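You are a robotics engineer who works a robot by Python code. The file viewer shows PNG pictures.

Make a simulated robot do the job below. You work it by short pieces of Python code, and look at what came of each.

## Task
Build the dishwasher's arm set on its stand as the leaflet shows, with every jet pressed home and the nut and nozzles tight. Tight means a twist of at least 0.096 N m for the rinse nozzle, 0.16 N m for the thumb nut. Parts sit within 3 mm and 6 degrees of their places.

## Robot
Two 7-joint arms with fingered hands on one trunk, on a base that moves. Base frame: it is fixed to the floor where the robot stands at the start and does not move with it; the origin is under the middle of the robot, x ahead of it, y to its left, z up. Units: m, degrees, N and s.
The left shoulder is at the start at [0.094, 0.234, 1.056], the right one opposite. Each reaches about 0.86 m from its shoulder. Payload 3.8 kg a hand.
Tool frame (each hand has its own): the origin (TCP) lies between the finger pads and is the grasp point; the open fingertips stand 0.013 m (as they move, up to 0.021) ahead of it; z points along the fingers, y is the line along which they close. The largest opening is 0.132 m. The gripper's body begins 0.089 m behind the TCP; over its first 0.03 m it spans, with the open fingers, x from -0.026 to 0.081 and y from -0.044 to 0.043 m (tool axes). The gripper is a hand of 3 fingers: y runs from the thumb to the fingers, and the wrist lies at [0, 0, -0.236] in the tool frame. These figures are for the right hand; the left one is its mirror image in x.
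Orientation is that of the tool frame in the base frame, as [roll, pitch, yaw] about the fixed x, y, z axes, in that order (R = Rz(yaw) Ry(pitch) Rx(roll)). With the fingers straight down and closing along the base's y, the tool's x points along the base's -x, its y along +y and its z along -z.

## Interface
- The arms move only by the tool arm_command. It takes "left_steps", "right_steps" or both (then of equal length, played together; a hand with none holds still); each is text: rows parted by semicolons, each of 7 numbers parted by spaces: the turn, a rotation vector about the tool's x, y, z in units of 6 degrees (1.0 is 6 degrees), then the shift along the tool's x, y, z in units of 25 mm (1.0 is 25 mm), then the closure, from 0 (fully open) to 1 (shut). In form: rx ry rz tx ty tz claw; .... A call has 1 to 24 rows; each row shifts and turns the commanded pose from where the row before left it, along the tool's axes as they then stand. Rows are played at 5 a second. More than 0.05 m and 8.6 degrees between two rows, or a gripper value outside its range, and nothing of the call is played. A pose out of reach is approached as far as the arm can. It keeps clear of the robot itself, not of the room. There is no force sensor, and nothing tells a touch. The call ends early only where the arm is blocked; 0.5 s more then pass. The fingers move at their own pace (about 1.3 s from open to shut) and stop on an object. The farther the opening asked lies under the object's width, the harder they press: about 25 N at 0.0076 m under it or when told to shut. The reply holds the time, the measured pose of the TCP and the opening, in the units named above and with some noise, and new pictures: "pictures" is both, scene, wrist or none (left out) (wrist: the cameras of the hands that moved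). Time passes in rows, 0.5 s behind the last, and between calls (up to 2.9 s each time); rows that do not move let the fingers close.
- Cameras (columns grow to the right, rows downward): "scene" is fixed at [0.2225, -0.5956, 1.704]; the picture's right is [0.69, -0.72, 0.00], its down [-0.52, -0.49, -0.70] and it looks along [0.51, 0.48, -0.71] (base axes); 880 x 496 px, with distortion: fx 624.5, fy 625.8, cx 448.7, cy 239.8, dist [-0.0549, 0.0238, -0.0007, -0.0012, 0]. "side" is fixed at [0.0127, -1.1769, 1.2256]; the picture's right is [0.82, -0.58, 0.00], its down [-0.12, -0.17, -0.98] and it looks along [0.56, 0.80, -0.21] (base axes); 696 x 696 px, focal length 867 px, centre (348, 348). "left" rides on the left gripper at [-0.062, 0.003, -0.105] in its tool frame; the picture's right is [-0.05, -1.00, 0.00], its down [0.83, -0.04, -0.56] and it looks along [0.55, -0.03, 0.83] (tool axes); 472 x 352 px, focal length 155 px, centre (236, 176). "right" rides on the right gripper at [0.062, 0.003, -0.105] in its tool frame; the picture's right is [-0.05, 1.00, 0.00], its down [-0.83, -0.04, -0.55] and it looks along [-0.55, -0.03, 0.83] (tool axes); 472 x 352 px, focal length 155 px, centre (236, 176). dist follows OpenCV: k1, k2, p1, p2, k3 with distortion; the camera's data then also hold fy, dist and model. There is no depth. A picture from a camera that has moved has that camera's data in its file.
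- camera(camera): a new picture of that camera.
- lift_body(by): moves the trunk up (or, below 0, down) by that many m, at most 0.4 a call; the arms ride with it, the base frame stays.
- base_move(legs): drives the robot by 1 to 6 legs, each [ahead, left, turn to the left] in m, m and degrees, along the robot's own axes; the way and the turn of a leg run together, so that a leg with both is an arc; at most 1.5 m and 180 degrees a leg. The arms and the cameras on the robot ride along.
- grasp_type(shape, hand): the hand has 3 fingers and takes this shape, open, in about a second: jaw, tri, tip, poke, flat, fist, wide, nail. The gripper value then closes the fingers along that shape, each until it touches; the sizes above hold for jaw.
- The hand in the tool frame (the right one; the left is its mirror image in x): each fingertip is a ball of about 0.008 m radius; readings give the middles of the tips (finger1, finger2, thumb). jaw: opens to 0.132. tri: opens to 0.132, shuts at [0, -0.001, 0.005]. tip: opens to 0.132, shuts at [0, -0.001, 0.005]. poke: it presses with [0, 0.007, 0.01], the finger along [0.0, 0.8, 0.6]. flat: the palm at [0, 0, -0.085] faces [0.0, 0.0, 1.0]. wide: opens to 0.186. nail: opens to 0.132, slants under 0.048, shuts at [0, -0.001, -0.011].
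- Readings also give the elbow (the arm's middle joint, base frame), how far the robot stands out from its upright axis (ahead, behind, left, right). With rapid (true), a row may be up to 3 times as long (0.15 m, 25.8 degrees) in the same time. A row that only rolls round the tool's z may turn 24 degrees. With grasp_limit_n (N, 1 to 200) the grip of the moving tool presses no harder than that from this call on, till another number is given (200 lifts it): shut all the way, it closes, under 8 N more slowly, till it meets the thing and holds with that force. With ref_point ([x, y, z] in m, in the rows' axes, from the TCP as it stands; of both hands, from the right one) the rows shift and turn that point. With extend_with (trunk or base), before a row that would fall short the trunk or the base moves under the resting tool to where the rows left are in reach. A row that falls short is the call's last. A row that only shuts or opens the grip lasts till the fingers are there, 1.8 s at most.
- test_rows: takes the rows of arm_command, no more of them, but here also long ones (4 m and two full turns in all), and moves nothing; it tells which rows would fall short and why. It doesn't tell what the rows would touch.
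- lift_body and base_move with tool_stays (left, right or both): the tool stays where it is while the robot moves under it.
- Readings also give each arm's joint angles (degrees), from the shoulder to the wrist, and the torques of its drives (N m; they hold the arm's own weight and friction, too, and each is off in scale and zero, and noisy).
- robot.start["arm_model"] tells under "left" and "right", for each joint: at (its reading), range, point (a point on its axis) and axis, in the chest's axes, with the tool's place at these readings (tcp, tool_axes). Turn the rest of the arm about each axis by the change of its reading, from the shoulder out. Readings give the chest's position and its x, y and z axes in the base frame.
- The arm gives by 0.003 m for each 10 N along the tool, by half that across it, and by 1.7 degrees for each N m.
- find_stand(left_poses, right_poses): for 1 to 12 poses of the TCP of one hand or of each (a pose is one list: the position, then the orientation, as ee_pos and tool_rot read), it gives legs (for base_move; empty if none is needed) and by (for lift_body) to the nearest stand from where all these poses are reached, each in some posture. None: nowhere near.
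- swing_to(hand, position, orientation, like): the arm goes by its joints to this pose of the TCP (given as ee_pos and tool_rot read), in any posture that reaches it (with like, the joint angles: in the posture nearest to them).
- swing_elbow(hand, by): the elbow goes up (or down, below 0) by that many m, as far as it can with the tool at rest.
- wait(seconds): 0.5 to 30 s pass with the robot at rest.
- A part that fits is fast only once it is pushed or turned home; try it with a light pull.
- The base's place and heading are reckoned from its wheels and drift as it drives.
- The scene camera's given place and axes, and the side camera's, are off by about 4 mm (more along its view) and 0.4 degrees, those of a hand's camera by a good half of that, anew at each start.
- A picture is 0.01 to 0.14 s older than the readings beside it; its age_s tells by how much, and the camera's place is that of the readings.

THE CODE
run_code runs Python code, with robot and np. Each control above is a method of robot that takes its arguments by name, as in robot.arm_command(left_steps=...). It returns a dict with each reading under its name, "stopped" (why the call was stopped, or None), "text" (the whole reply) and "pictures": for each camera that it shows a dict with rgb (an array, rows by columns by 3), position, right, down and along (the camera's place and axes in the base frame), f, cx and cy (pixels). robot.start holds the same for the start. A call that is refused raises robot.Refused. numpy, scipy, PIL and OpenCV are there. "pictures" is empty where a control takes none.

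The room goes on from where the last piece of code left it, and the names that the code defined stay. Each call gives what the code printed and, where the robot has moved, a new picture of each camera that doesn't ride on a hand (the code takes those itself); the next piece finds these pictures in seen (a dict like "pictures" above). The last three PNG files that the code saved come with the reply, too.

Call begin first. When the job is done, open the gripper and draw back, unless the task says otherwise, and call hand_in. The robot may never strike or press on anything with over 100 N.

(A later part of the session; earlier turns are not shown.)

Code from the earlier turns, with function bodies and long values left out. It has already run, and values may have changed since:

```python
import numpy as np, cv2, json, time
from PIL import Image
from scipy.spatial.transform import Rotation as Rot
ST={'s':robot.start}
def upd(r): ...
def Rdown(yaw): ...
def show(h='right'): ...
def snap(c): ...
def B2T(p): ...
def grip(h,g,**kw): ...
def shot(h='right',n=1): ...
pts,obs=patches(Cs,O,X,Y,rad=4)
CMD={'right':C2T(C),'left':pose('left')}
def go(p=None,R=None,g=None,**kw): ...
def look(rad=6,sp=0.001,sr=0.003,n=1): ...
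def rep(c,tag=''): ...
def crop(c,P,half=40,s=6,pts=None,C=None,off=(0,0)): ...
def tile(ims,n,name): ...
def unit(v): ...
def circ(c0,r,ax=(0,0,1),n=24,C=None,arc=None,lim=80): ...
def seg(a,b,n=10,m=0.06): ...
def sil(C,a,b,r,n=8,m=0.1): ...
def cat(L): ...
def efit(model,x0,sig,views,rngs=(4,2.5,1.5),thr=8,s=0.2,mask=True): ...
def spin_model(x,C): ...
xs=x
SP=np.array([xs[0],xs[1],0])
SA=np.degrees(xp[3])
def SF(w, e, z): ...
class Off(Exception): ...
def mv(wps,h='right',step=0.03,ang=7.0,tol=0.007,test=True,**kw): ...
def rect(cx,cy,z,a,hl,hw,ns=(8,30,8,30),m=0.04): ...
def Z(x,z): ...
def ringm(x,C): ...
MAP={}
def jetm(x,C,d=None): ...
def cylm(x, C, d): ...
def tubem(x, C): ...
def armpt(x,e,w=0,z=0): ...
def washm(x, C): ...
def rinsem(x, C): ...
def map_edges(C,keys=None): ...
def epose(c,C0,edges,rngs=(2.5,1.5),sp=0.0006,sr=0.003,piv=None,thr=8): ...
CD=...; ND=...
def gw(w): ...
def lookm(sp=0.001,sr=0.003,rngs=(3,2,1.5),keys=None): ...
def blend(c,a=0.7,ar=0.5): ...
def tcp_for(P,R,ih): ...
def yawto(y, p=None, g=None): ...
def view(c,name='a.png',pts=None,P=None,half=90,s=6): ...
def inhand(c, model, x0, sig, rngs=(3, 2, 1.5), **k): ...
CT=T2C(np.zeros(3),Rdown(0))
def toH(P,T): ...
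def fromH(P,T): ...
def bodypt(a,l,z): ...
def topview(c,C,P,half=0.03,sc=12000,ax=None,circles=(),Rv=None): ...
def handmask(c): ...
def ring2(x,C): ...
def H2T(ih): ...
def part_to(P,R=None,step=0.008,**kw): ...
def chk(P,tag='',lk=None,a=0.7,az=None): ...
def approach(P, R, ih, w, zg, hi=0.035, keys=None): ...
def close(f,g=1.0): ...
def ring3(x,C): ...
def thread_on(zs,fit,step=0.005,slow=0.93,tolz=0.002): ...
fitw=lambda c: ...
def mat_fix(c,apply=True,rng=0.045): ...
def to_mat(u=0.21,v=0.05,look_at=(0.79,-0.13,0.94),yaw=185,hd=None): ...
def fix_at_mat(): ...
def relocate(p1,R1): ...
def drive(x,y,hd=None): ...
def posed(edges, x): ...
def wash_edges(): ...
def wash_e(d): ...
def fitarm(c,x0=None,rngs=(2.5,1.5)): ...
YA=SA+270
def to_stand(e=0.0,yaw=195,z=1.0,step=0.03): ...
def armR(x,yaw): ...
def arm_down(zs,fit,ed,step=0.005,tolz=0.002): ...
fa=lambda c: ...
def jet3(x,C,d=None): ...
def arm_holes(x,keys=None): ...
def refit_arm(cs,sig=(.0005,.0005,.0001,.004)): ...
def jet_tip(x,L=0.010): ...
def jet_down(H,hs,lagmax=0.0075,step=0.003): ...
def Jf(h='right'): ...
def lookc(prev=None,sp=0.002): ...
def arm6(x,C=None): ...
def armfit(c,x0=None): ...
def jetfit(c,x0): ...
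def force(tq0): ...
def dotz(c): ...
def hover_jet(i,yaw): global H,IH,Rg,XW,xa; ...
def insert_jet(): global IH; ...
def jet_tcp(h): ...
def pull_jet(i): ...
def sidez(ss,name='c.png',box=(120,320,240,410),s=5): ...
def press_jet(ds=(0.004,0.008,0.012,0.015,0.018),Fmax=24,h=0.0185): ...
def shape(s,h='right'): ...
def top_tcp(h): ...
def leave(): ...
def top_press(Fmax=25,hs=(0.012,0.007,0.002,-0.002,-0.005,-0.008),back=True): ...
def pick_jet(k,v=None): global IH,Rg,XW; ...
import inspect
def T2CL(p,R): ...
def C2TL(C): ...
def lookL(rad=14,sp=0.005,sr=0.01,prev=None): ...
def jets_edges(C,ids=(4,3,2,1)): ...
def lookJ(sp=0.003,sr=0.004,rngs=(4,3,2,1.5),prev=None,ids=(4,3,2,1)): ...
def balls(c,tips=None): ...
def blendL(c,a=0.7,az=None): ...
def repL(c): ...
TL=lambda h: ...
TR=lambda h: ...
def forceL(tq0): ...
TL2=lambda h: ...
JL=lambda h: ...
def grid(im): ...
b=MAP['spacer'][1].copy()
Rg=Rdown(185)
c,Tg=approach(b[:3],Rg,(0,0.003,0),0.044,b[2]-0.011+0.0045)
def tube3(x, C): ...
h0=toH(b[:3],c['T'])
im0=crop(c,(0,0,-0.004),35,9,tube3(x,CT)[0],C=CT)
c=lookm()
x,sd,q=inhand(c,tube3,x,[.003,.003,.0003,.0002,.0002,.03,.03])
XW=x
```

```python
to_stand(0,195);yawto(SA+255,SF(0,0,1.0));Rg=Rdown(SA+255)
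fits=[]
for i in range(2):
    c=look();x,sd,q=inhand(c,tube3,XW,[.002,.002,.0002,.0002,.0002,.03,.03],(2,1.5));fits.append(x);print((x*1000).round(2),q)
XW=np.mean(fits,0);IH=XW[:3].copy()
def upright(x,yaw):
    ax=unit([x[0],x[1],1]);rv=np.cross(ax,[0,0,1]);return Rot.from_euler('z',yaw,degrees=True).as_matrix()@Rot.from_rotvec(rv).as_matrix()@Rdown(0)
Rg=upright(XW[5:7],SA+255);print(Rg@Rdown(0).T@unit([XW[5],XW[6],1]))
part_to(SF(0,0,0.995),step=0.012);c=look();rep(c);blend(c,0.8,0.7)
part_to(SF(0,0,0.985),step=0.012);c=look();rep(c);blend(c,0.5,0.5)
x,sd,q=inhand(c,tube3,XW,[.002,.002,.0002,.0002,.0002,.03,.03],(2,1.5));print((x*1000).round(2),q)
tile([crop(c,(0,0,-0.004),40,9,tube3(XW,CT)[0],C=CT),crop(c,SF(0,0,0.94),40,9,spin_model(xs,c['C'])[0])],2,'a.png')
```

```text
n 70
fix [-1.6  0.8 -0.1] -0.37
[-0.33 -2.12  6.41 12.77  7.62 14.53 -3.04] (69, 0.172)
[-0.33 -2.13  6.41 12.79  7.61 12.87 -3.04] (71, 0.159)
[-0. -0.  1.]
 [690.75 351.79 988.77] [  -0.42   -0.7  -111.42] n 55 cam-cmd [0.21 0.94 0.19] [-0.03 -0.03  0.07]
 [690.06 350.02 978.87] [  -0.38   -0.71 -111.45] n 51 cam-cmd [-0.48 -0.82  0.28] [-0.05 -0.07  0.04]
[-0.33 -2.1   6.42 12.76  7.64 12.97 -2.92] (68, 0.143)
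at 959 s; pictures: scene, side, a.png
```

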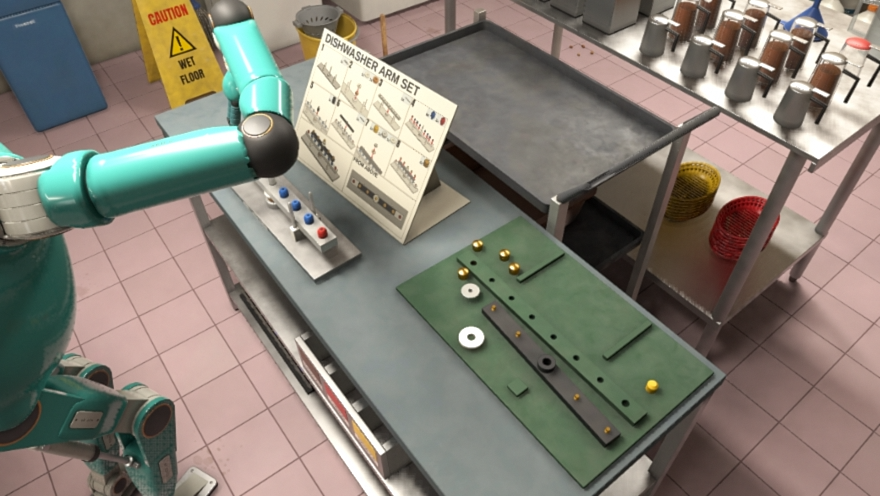

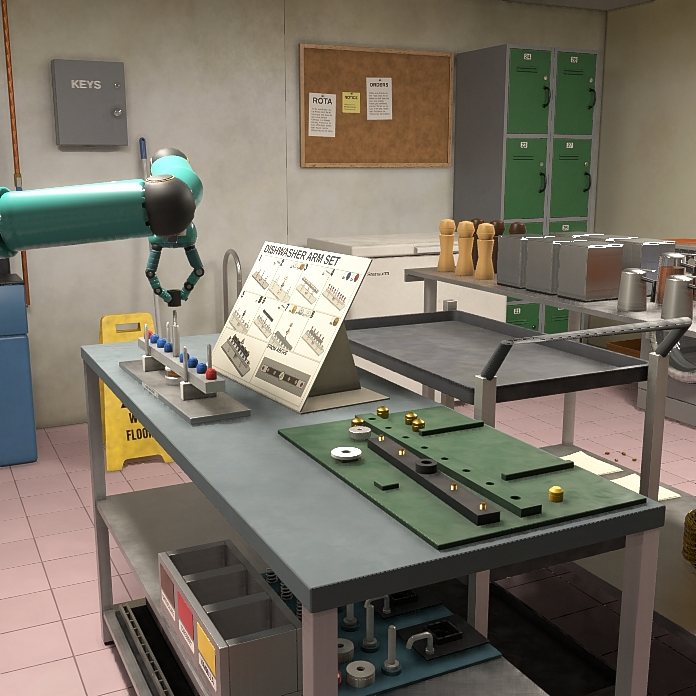

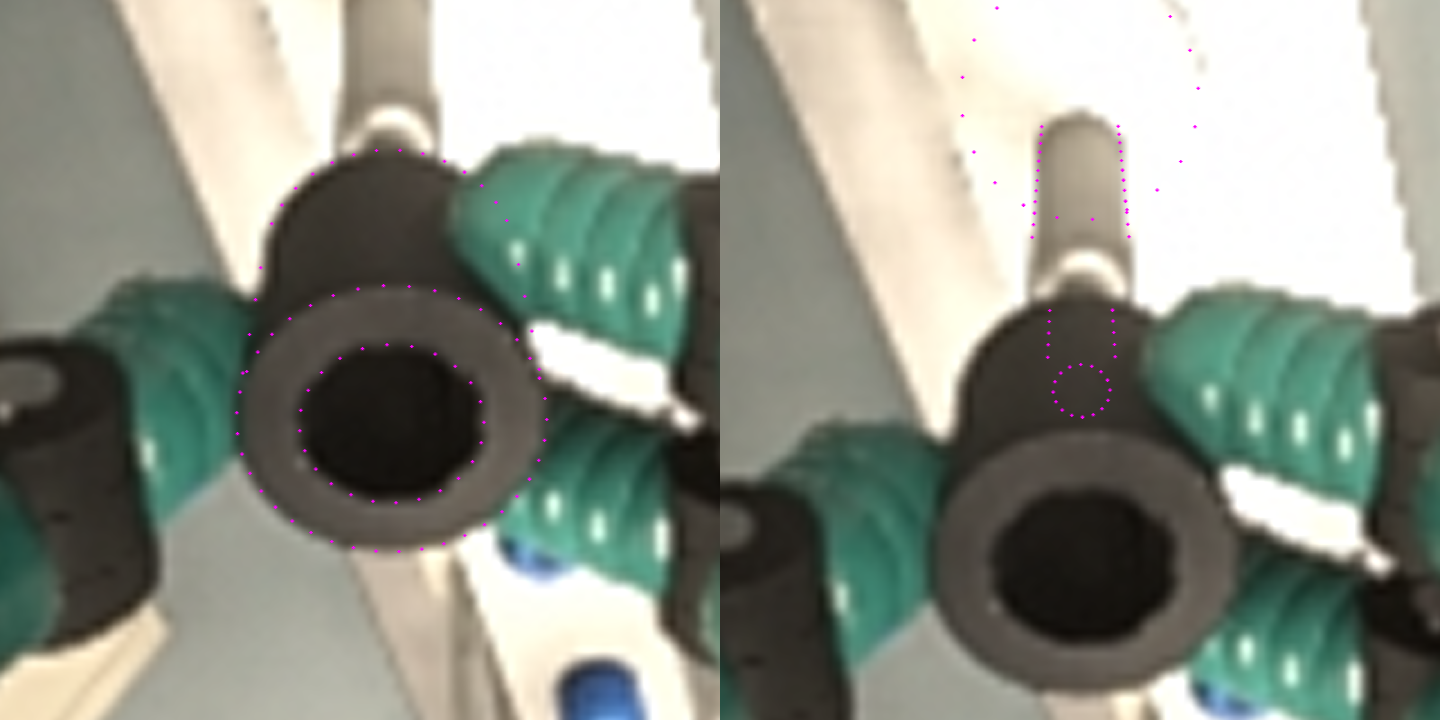

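```python
Rg=upright((0.003,-0.003),SA+255)
fit3=lambda c:inhand(c,tube3,XW,[.002,.002,.0003,.0002,.0002,.03,.03],(2,1.5))[0]
c=thread_on([0.972,0.960,0.951,0.945,0.938,0.925,0.91,0.897,0.8885],fit3)
```

```text
0.972 part err [ 0.17  0.24 -0.79] tilt [-0.33 -0.02] n 44 open 0.0169 tq [12.18, 5.05, 5.16, -0.81, 0.04, 0.01, -0.18]
   ih [-0.32 -2.12  6.43 12.76  7.62 14.97 -5.46]
0.96 part err [0.47 0.25 0.11] tilt [-0.26  0.01] n 39 open 0.0169 tq [11.84, 4.54, 4.89, -0.81, -0.04, 0.02, -0.14]
   ih [-0.33 -2.11  6.45 12.79  7.65  8.09 -0.29]
0.951 part err [-0.2  -0.36 -0.04] tilt [-0.32 -0.01] n 38 open 0.0169 tq [12.09, 4.69, 4.93, -0.69, -0.05, 0.04, -0.13]
   ih [-0.34 -2.16  6.46 12.77  7.65  9.6  -5.12]
0.945 part err [-0.41 -0.37  0.19] tilt [-0.33  0.01] n 38 open 0.0165 tq [11.9, 4.81, 4.96, -0.62, -0.04, 0.05, -0.1]
   ih [ -0.38  -2.37   6.43  12.75   7.58   6.83 -12.41]
0.938 part err [-0.27 -0.2  -0.2 ] tilt [-0.27  0.03] n 34 open 0.0165 tq [11.68, 4.75, 4.81, -1.06, -0.1, 0.03, -0.16]
   ih [ -0.4   -2.39   6.44  12.74   7.63   1.78 -10.4 ]
0.925 part err [0.01 0.07 0.02] tilt [-0.33  0.01] n 31 open 0.0165 tq [12.09, 5.41, 5.04, -0.4, -0.06, 0.01, -0.07]
   ih [ -0.42  -2.45   6.5   12.78   7.65   2.19 -11.13]
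0.91 part err [0.25 0.34 0.48] tilt [-0.27 -0.  ] n 26 open 0.0165 tq [11.89, 4.98, 4.95, -0.82, -0.02, 0.05, -0.14]
   ih [-0.47 -2.38  6.41 12.79  7.37  1.02 -8.77]
0.897 part err [-0.07 -0.12  0.15] tilt [-0.23 -0.03] n 15 open 0.0165 tq [11.89, 5.1, 4.96, -0.42, -0.07, 0.02, -0.14]
   ih [ -0.35  -2.28   6.38  12.74   7.19   5.43 -10.46]
0.8885 part err [-0.15 -0.09 -0.19] tilt [-0.25 -0.04] n 13 open 0.0165 tq [12.09, 5.27, 5.02, -0.5, -0.06, 0.03, -0.1]
   ih [-0.34 -2.34  6.39 12.81  7.2   3.13 -5.89]
at 966 s; pictures: scene, side, a.png
```

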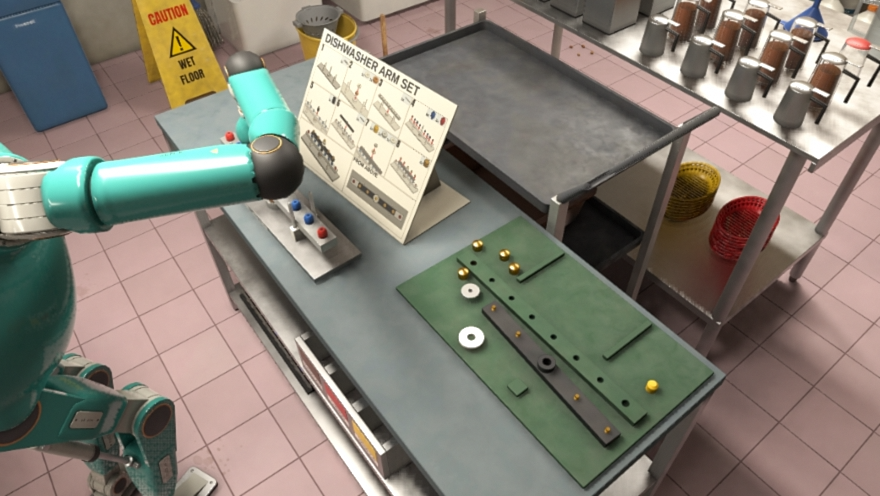

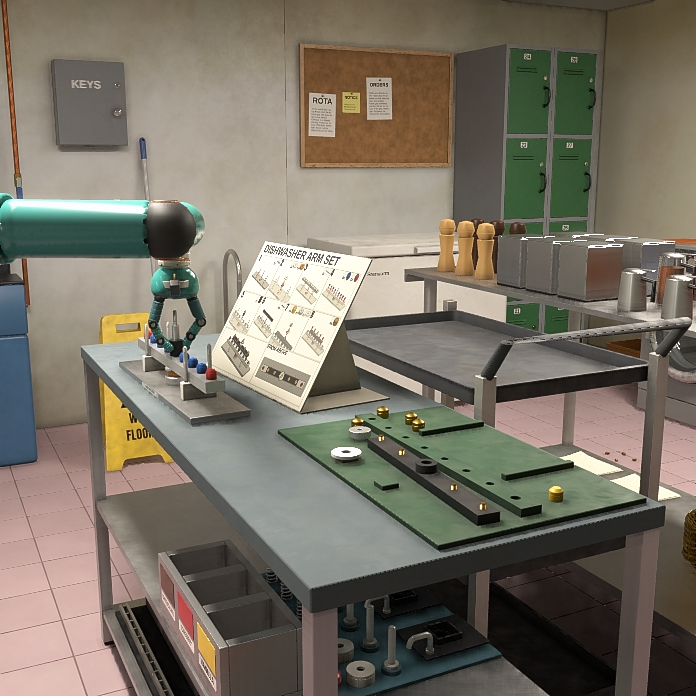

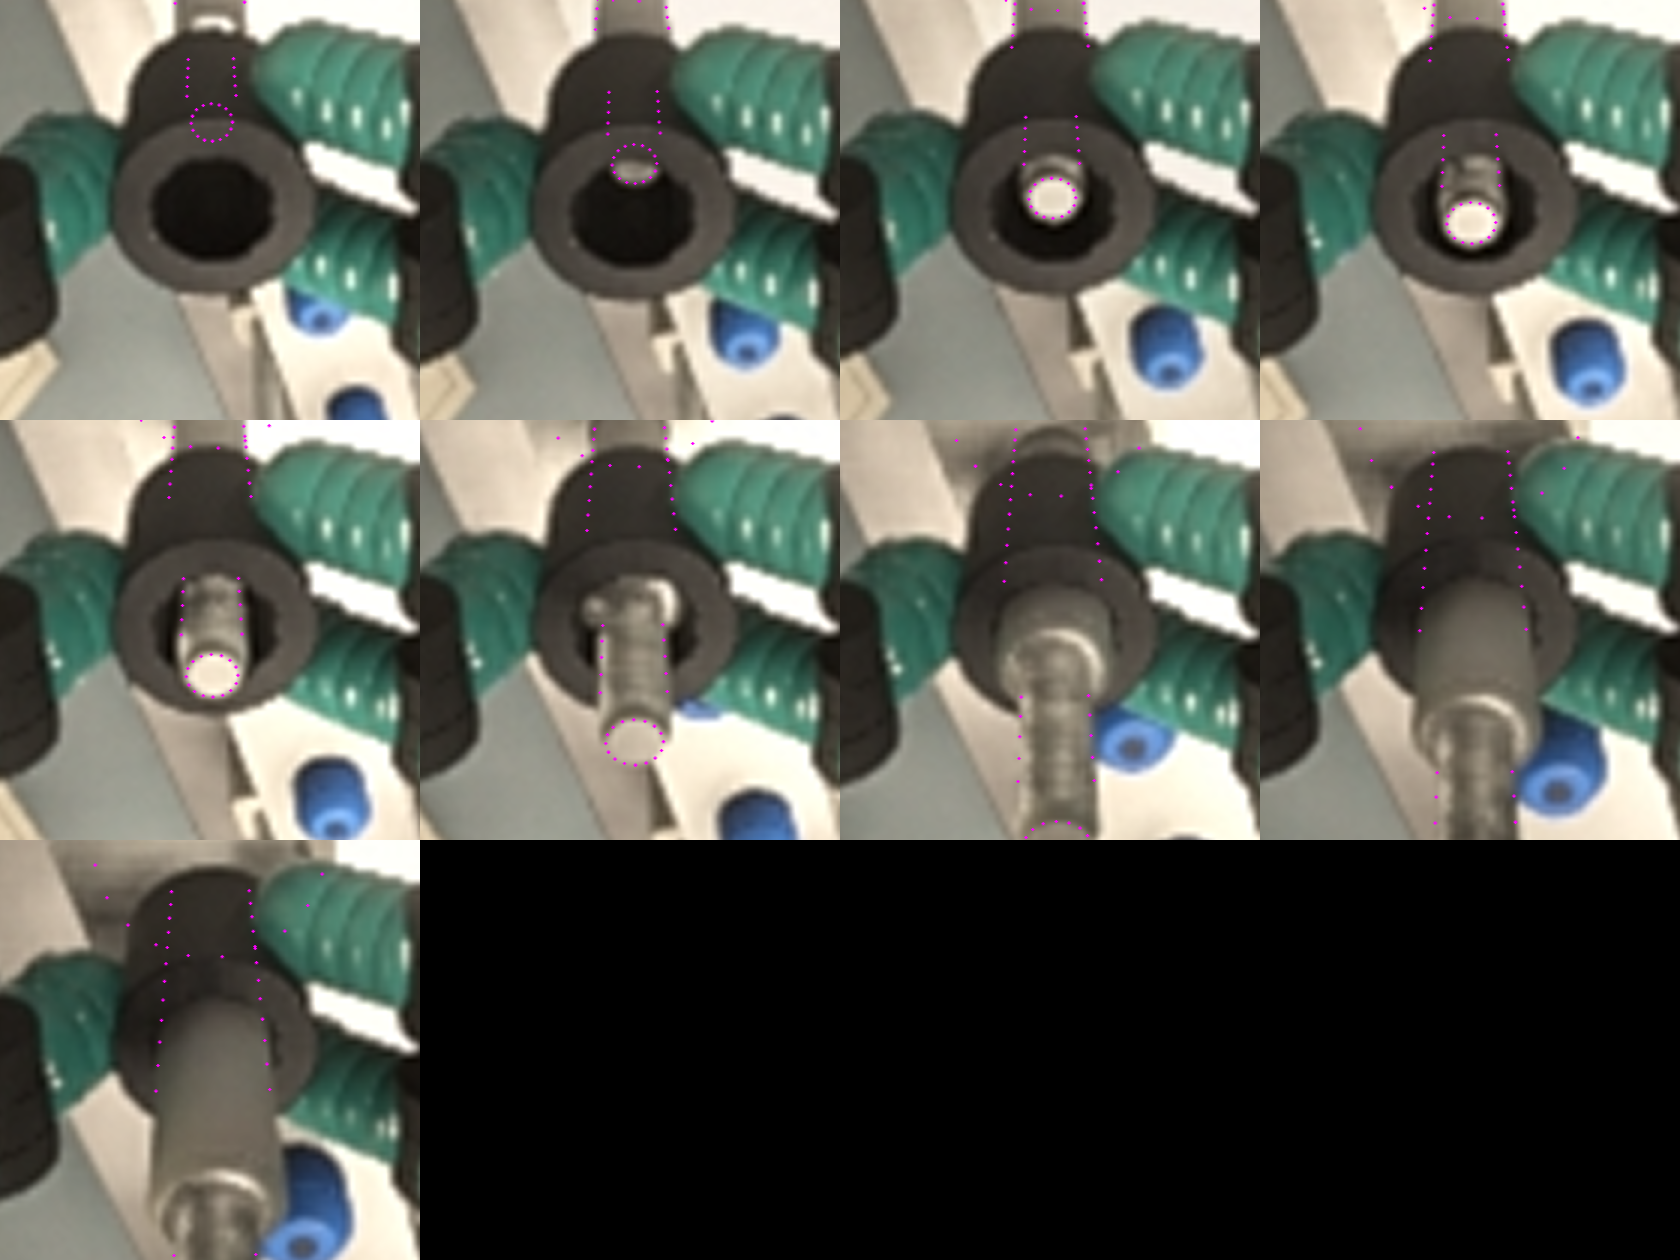

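```python
part_to(SF(0,0,0.8866),step=0.002);grip('right',gw(0.042));go(Z(CMD['right'][0],0.93),step=0.008);go(Z(CMD['right'][0],0.975),step=0.015)
c=look();rep(c)
x,sd,q=efit(tubem,np.r_[SP[:2],0.8862,0.0128,0.0075,0.030],[.0005,.0005,.003,.0002,.0002,.0003],[c],(2,1.5));print((x*1000).round(2),q)
s=snap('side')
tile([crop(c,SF(0,0,0.89),40,9,tubem(x,c['C'])[0]),cv2.resize(s['rgb'][300:420,115:235],None,fx=6,fy=6,interpolation=cv2.INTER_CUBIC)],2,'a.png')
```

```text
[690.29 350.94 974.95] [  -0.35    0.01 -111.47] n 40 cam-cmd [-0.28  0.03 -0.05] [0.11 0.13 0.01]
[689.3  352.05 885.37  12.71   6.89  30.15] (52, 0.189)
at 971 s; pictures: scene, side, a.png
```

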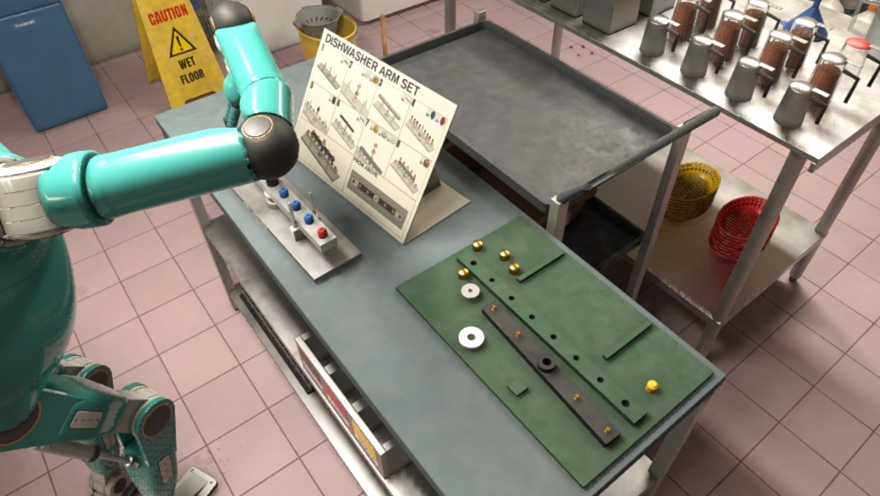

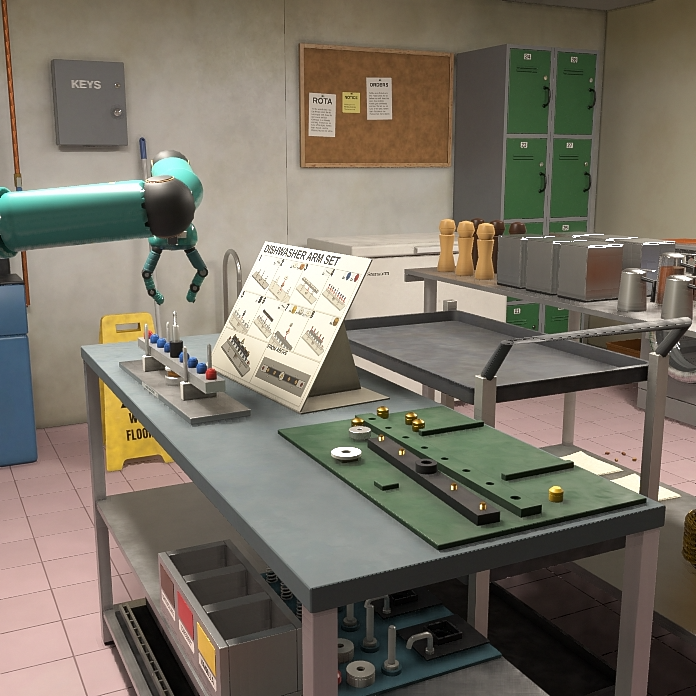

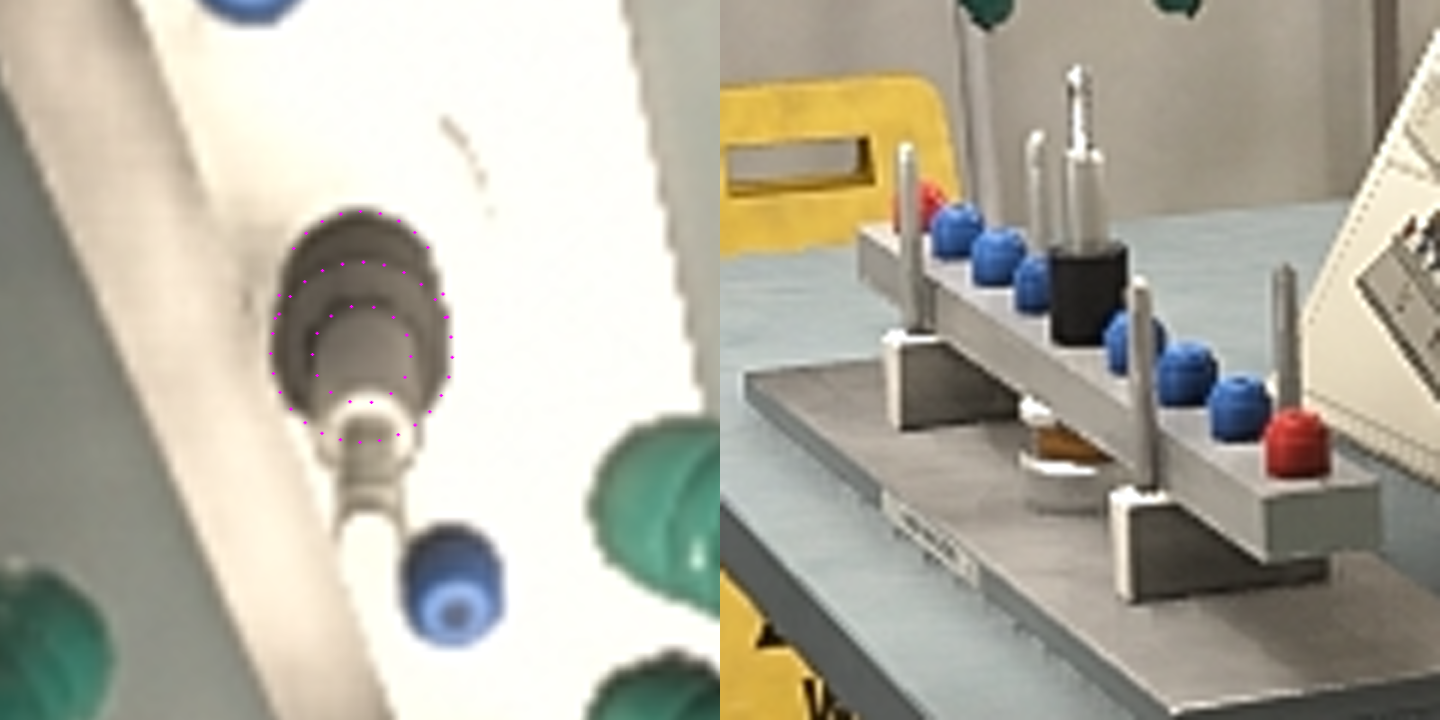

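```python
xr=MAP['rarm'][1].copy();print(B2T(xr[:2]))
to_mat(0.21,-0.03,look_at=(0.79,-0.22,0.94))
YR=270+np.degrees(xr[3]);Rg=Rdown(YR)
yawto(YR,Z(xr,0.90),gw(0.044));c=lookm(0.002);rep(c);blend(c,0.9,0.6)
go(Z(tcp_for(xr[:3],Rg,(0,0,0)),0.86),Rg,step=0.015);c=lookm();rep(c);blend(c,0.6,0.4)
x,sd,q=efit(rinsem,xr,[.002,.002,.0003,.01,.0003,.0003,.0003,.0003,.0003,.0003,.0003,.0003,.0003],[c],(3,2,1.5));print(((x-xr)*1000).round(2),q)
pts=np.array([armpt(xr,e,w,0.808-xr[2]) for e in(-0.02,0,0.02) for w in(0.03,0.035,0.04,0.045,0.05)])
Image.fromarray(crop(c,xr[:3],70,8,np.vstack([rinsem(xr,c['C'])[0],pts]))).save('a.png');show()
```

```text
Traceback (most recent call last):
  File "code92", line 1, in <module>
    xr=MAP['rarm'][1].copy();print(B2T(xr[:2]))
                                   ~~~^^^^^^^^
  File "code9", line 9, in B2T
    def B2T(p): return np.array([p@UU,p@VV,p[2]])
                                 ~^~~
ValueError: matmul: Input operand 1 has a mismatch in its core dimension 0, with gufunc signature (n?,k),(k,m?)->(n?,m?) (size 3 is different from 2)
at 971 s; pictures: none, as the robot has not moved
```

```python
xr=MAP['rarm'][1].copy();print(B2T(xr[:3]))
to_mat(0.21,B2T(xr[:3])[1]*0.5+0.10)
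YR=270+np.degrees(xr[3]);Rg=Rdown(YR)
yawto(YR,Z(xr,0.90),gw(0.044));c=lookm(0.002);rep(c);blend(c,0.9,0.6)
go(Z(tcp_for(xr[:3],Rg,(0,0,0)),0.86),Rg,step=0.015);c=lookm();rep(c);blend(c,0.6,0.4)
x,sd,q=efit(rinsem,xr,[.002,.002,.0003,.01,.0003,.0003,.0003,.0003,.0003,.0003,.0003,.0003,.0003],[c],(3,2,1.5));print(((x-xr)*1000).round(2),q)
pts=np.array([armpt(xr,e,w,0.808-xr[2]) for e in(-0.02,0,0.02) for w in(0.03,0.035,0.04,0.045,0.05)])
Image.fromarray(crop(c,xr[:3],70,8,np.vstack([rinsem(xr,c['C'])[0],pts]))).save('a.png');show()
```

```text
[ 0.7919 -0.2025  0.8105]
matfix 3.0 3.0 score 395 next 203
(308, 0.112)
fix [ 1.1  1.  -1.8] -0.03
 [ 752.47 -320.3   900.99] [  -0.21   -0.1  -101.89] n (307, 0.192) cam-cmd [0.55 0.36 0.99] [-0.1   0.21  0.18]
 [ 752.45 -320.01  860.24] [  -0.37   -0.08 -101.93] n (298, 0.222) cam-cmd [0.54 0.64 0.24] [-0.08  0.37  0.15]
[-0.01 -0.01  0.22  1.13 -0.05 -0.18  0.16  0.16 -0.02  0.09  0.23  0.16 -0.18] (82, 0.132)
right [0.794, -0.2659, 0.8607] [-180.0, -0.1, -97.5] open 0.0424 q [63.5, 101.8, -55.8, 109.1, -82.9, 72.7, 57.5] elb [0.5896, -0.4675, 1.1856]
at 984 s; pictures: scene, side, a.png
```

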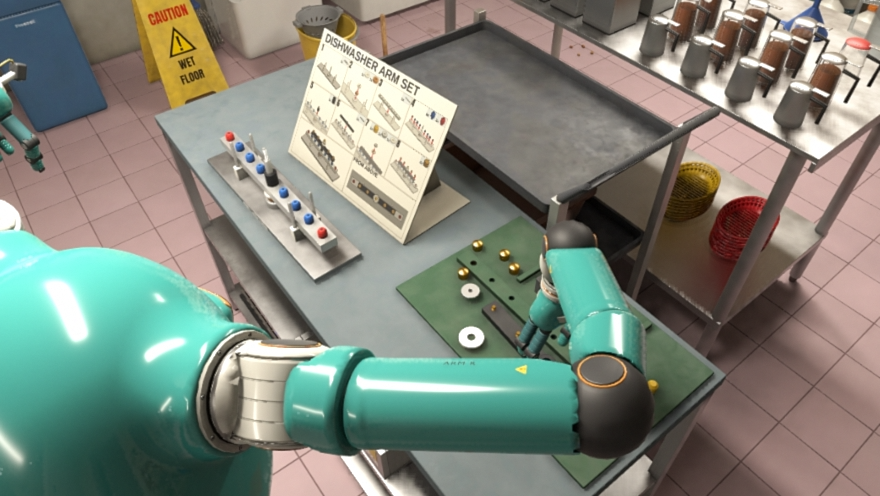

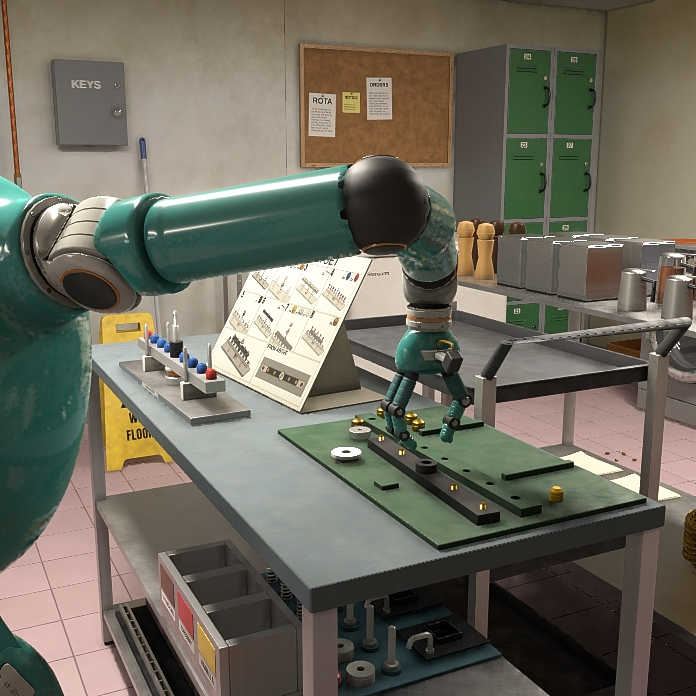

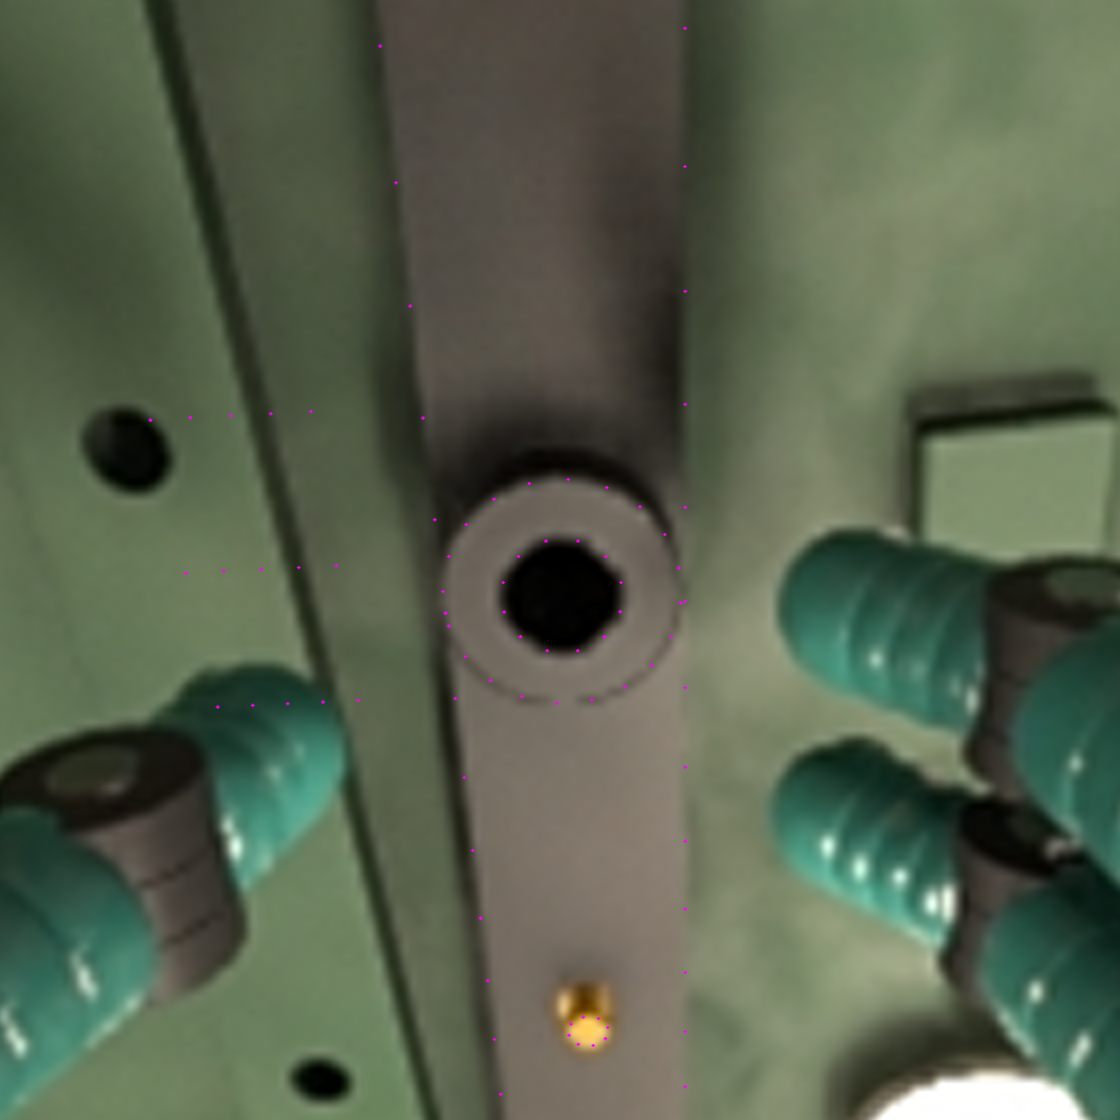

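```python
xr=x.copy();MAP['rarm']=(rinsem,xr)
grip('right',gw(0.040));upd(robot.wait(seconds=0.5));print(ST['s']['right_fingertips'])
th=np.mean([shot()['tips'][2] for i in range(2)],0);print(th)
R0=Rdown(YR);Rg=R0@Rot.from_euler('x',-2.0,degrees=True).as_matrix()
print('thumb z',(Rg@th)[2],'finger z',(Rg@np.array(ST['s']['right_fingertips'][0]))[2])
if (Rg@th)[2]>(R0@th)[2]: Rg=R0@Rot.from_euler('x',2.0,degrees=True).as_matrix()
print('thumb z',(Rg@th)[2],'finger z',(Rg@np.array(ST['s']['right_fingertips'][0]))[2])
Tr=lambda z:Z(armpt(xr,0,0.0262)-Rg@np.array([0,th[1],th[2]]),z)
go(Tr(0.84),Rg,step=0.008);c=lookm();rep(c);blend(c,0.6,0.4)
go(Tr(0.827),step=0.006);c=lookm();rep(c);blend(c,0.4,0.3);tq0=np.array(ST['s']['right_joint torques']);ims=[]
for z in (0.820,0.815,0.8112):
    go(Tr(z),step=0.003);c=lookm();rep(c,'F %.1f'%force(tq0));ims.append(crop(c,xr[:3],60,5,rinsem(xr,c['C'])[0]))
    if c['T'][0][2]-z>0.0016 or force(tq0)>4: print('touch');break
tile(ims,3,'a.png');s=snap('side');Image.fromarray(cv2.resize(s['rgb'][400:500,370:490],None,fx=8,fy=8,interpolation=cv2.INTER_CUBIC)).save('b.png')
```

```text
[[0.0116, 0.028, 0.0054], [-0.0123, 0.0288, 0.0049], [0.0002, -0.0288, 0.0034]]
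[ 0.0002 -0.0288  0.0034]
thumb z -0.004403034316896956 finger z -0.004419524558233087
thumb z -0.004403034316896956 finger z -0.004419524558233087
 [ 749.08 -320.12  839.18] [  -1.87    0.26 -102.36] n (294, 0.216) cam-cmd [-0.42 -0.   -0.82] [-0.17 -0.08 -0.28]
 [ 749.49 -320.09  827.58] [  -1.85    0.28 -102.38] n (268, 0.22) cam-cmd [-0.01  0.03  0.58] [-0.08 -0.08 -0.19]
F -0.2 [ 749.3  -320.09  820.4 ] [  -2.21    0.44 -102.39] n (263, 0.257) cam-cmd [-0.2   0.03  0.4 ] [ 0.1   0.31 -0.14]
F -0.4 [ 749.31 -320.06  815.25] [  -1.71    0.27 -102.38] n (250, 0.222) cam-cmd [-0.2   0.06  0.25] [-0.07 -0.19 -0.13]
F -0.8 [ 749.28 -320.01  811.8 ] [  -1.88    0.29 -102.35] n (225, 0.226) cam-cmd [-0.22  0.12  0.6 ] [-0.04 -0.02 -0.11]
at 989 s; pictures: scene, side, a.png, b.png
```

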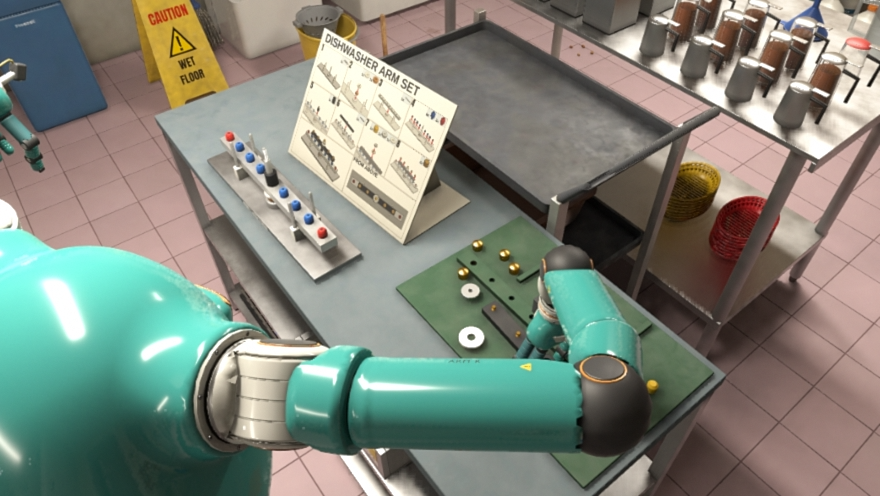

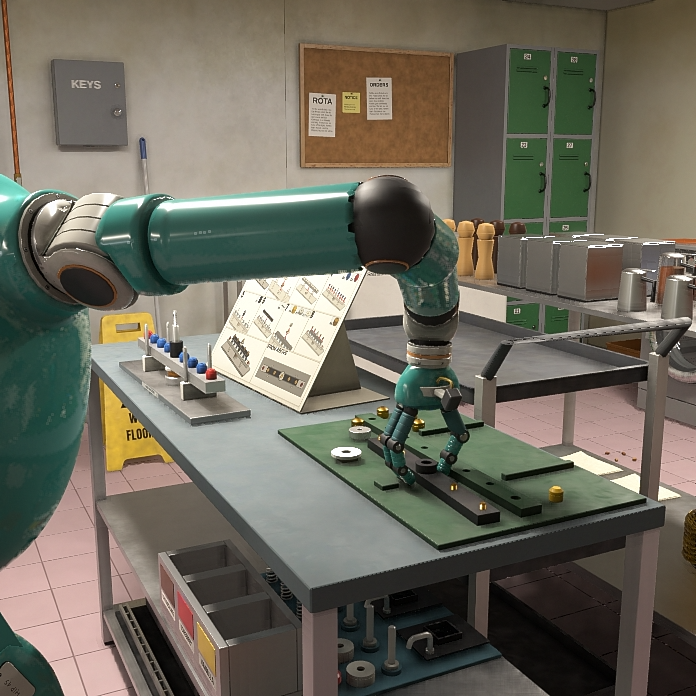

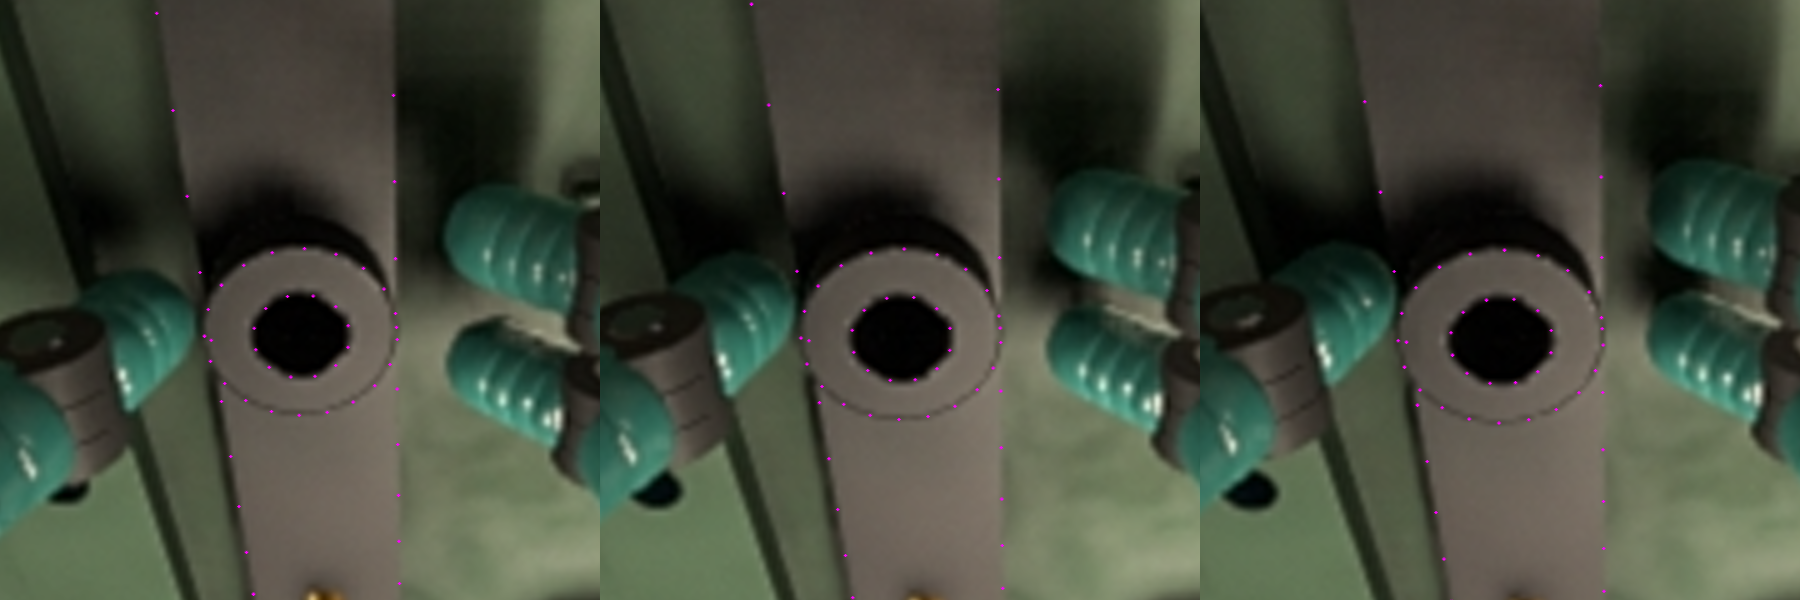

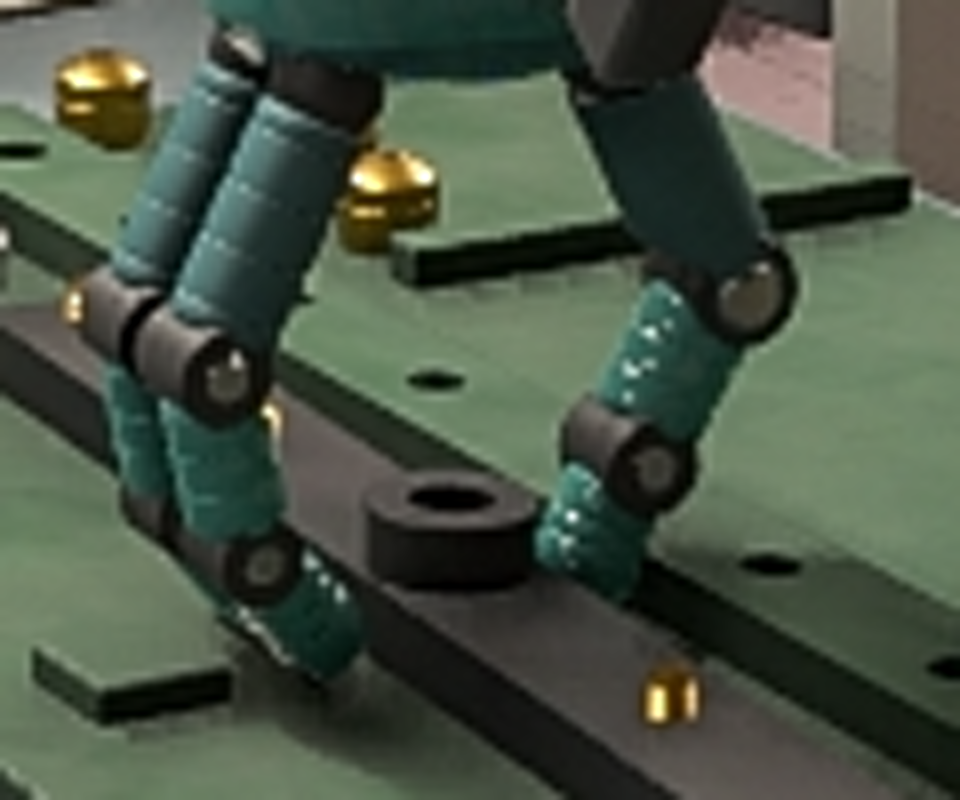

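```python
go(Tr(0.8102),step=0.002);c0=lookm();rep(c0)
del MAP['rarm'];close(22);c=lookm();rep(c)
# model of the rinse arm in its own frame: origin at the bar's top centre, x along the bar (tool x), z up
def rinse_local():
    hl,hw,hh,ro,ri=xr[4:9]
    return cat([seg((-hl,s*hw,0),(hl,s*hw,0),60,0.01) for s in(1,-1)]+[seg((s*hl,-hw,0),(s*hl,hw,0),5,0.1) for s in(1,-1)]+[circ((0,0,hh),ro,n=36),circ((0,0,hh),ri,n=20)]+[circ((e,0,xr[11]),xr[12],n=8) for e in(xr[9],xr[10],-xr[9],-xr[10])])
RLOC=rinse_local();rin6=lambda x,C:posed(RLOC,x)
Rw=Rot.from_euler('z',YR,degrees=True).as_matrix();RH=Rdown(0)@c['T'][1].T@Rw
x0=np.r_[toH(xr[:3],c['T']),Rot.from_matrix(RH).as_rotvec()];print((x0[:3]*1000).round(2),np.degrees(x0[3:]).round(2))
x,sd,q=inhand(c,rin6,x0,[.002,.004,.0005,.02,.01,.03],(5,3,2,1.5));print((x[:3]*1000).round(2),np.degrees(x[3:]).round(2),q)
im0=crop(c,(0,0,-0.004),70,5,rin6(x,CT)[0],C=CT)
go(CMD['right'][0]+[0,0,0.006],step=0.002);c=lookm();rep(c)
x,sd,q=inhand(c,rin6,x,[.002,.002,.001,.03,.03,.02],(3,2,1.5));print((x[:3]*1000).round(2),np.degrees(x[3:]).round(2),q,c['open']);XW=x
tile([im0,crop(c,(0,0,-0.004),70,5,rin6(x,CT)[0],C=CT)],2,'a.png')
```

```text
[ 749.42 -319.53  810.87] [  -2.29    0.51 -102.34] n (226, 0.258) cam-cmd [-0.08  0.59  0.67] [ 0.18  0.39 -0.09]
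closed 0.0281 [[0.0115, 0.0182, 0.0051], [-0.0124, 0.0189, 0.0052], [0.0001, -0.0235, 0.0038]]
 [ 749.4  -319.1   809.59] [  -2.11    0.6  -102.52] n (142, 0.216) cam-cmd [-0.1   1.02 -0.61] [ 0.26  0.22 -0.27]
[0.99 2.74 1.2 ] [ 2.19 -0.14  0.44]
[ 0.12  1.96 -0.26] [1.09 0.03 0.39] (131, 0.172)
 [ 749.12 -319.04  815.06] [  -1.83    0.37 -102.5 ] n (159, 0.213) cam-cmd [-0.38  1.08 -1.14] [ 0.03 -0.07 -0.25]
[ 0.14  1.91 -0.22] [1.28 0.06 0.35] (130, 0.174) 0.0278
at 992 s; pictures: scene, side, a.png
```

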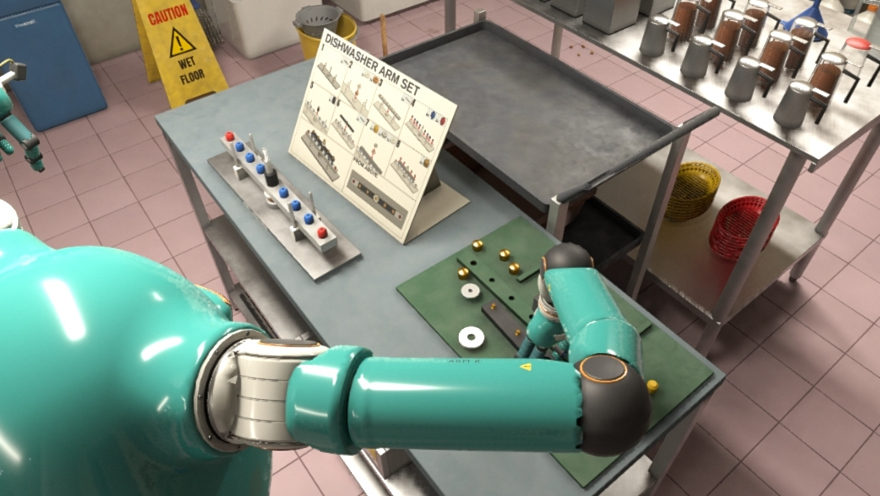

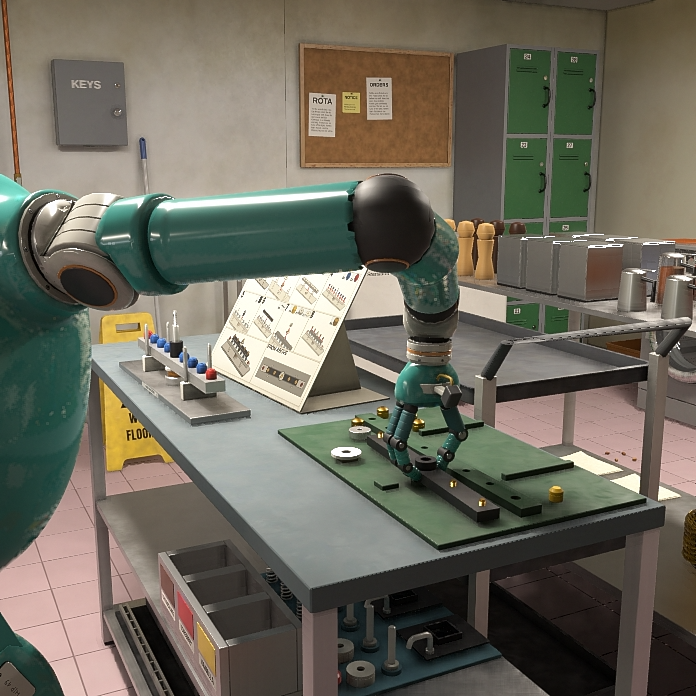

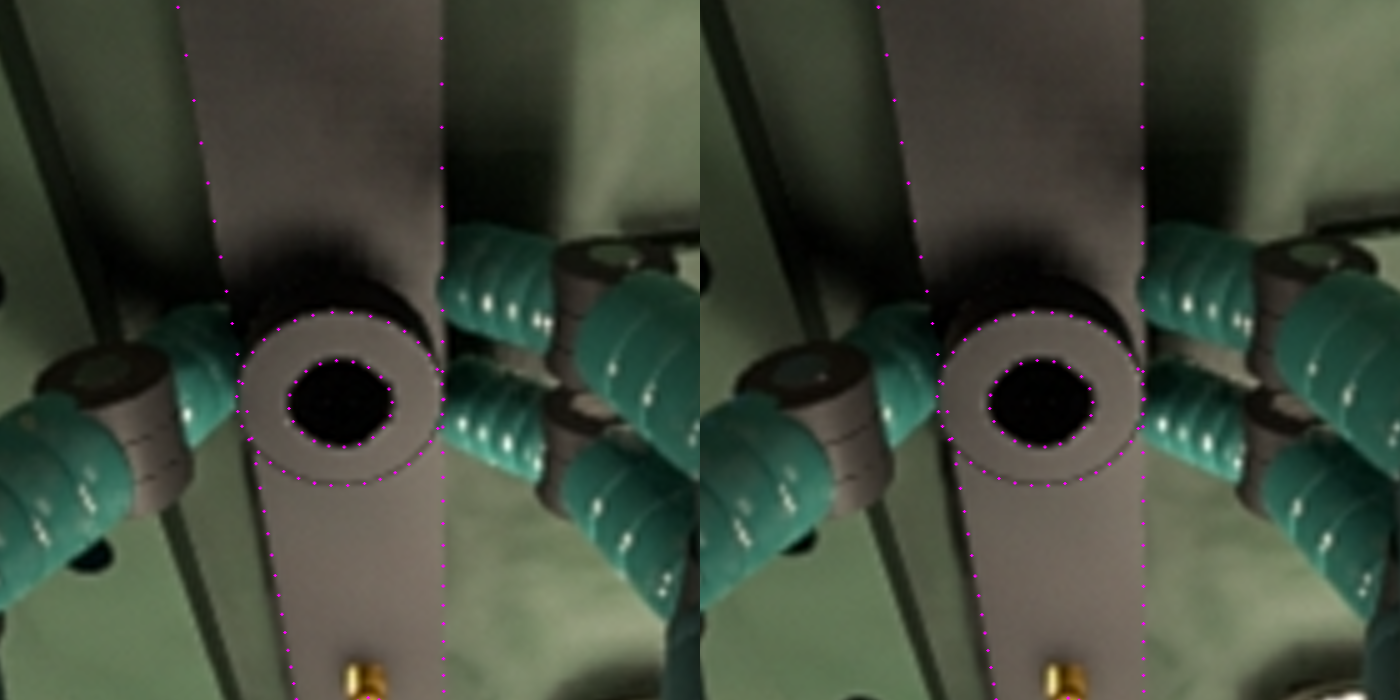

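```python
go(CMD['right'][0]+[0,0,0.03],step=0.006);c=lookm()
x,sd,q=inhand(c,rin6,XW,[.002,.002,.001,.03,.03,.02],(3,2,1.5));print((x[:3]*1000).round(2),np.degrees(x[3:]).round(2),q,c['open'])
if np.linalg.norm(x[:3]-XW[:3])>0.001 or np.degrees(np.abs(x[3:]-XW[3:]).max())>1.5: raise Off('slips')
XW=x
to_stand(0,YR,1.0,step=0.015)
c=look();x,sd,q=inhand(c,rin6,XW,[.002,.002,.001,.03,.03,.02],(3,2,1.5));print((x[:3]*1000).round(2),np.degrees(x[3:]).round(2),q,c['open']);XW=x
Image.fromarray(crop(c,(0,0,-0.004),150,3,rin6(x,CT)[0],C=CT)).save('a.png');print(YA)
```

```text
[ 0.17  2.   -0.19] [1.87 0.06 0.37] (142, 0.214) 0.0278
n 57
fix [ 1.4 -0.1  0.4] -0.06
[ 0.12  1.93 -0.29] [1.43 0.09 0.41] (153, 0.178) 0.0278
263.510233660709
at 1005 s; pictures: scene, side, a.png
```

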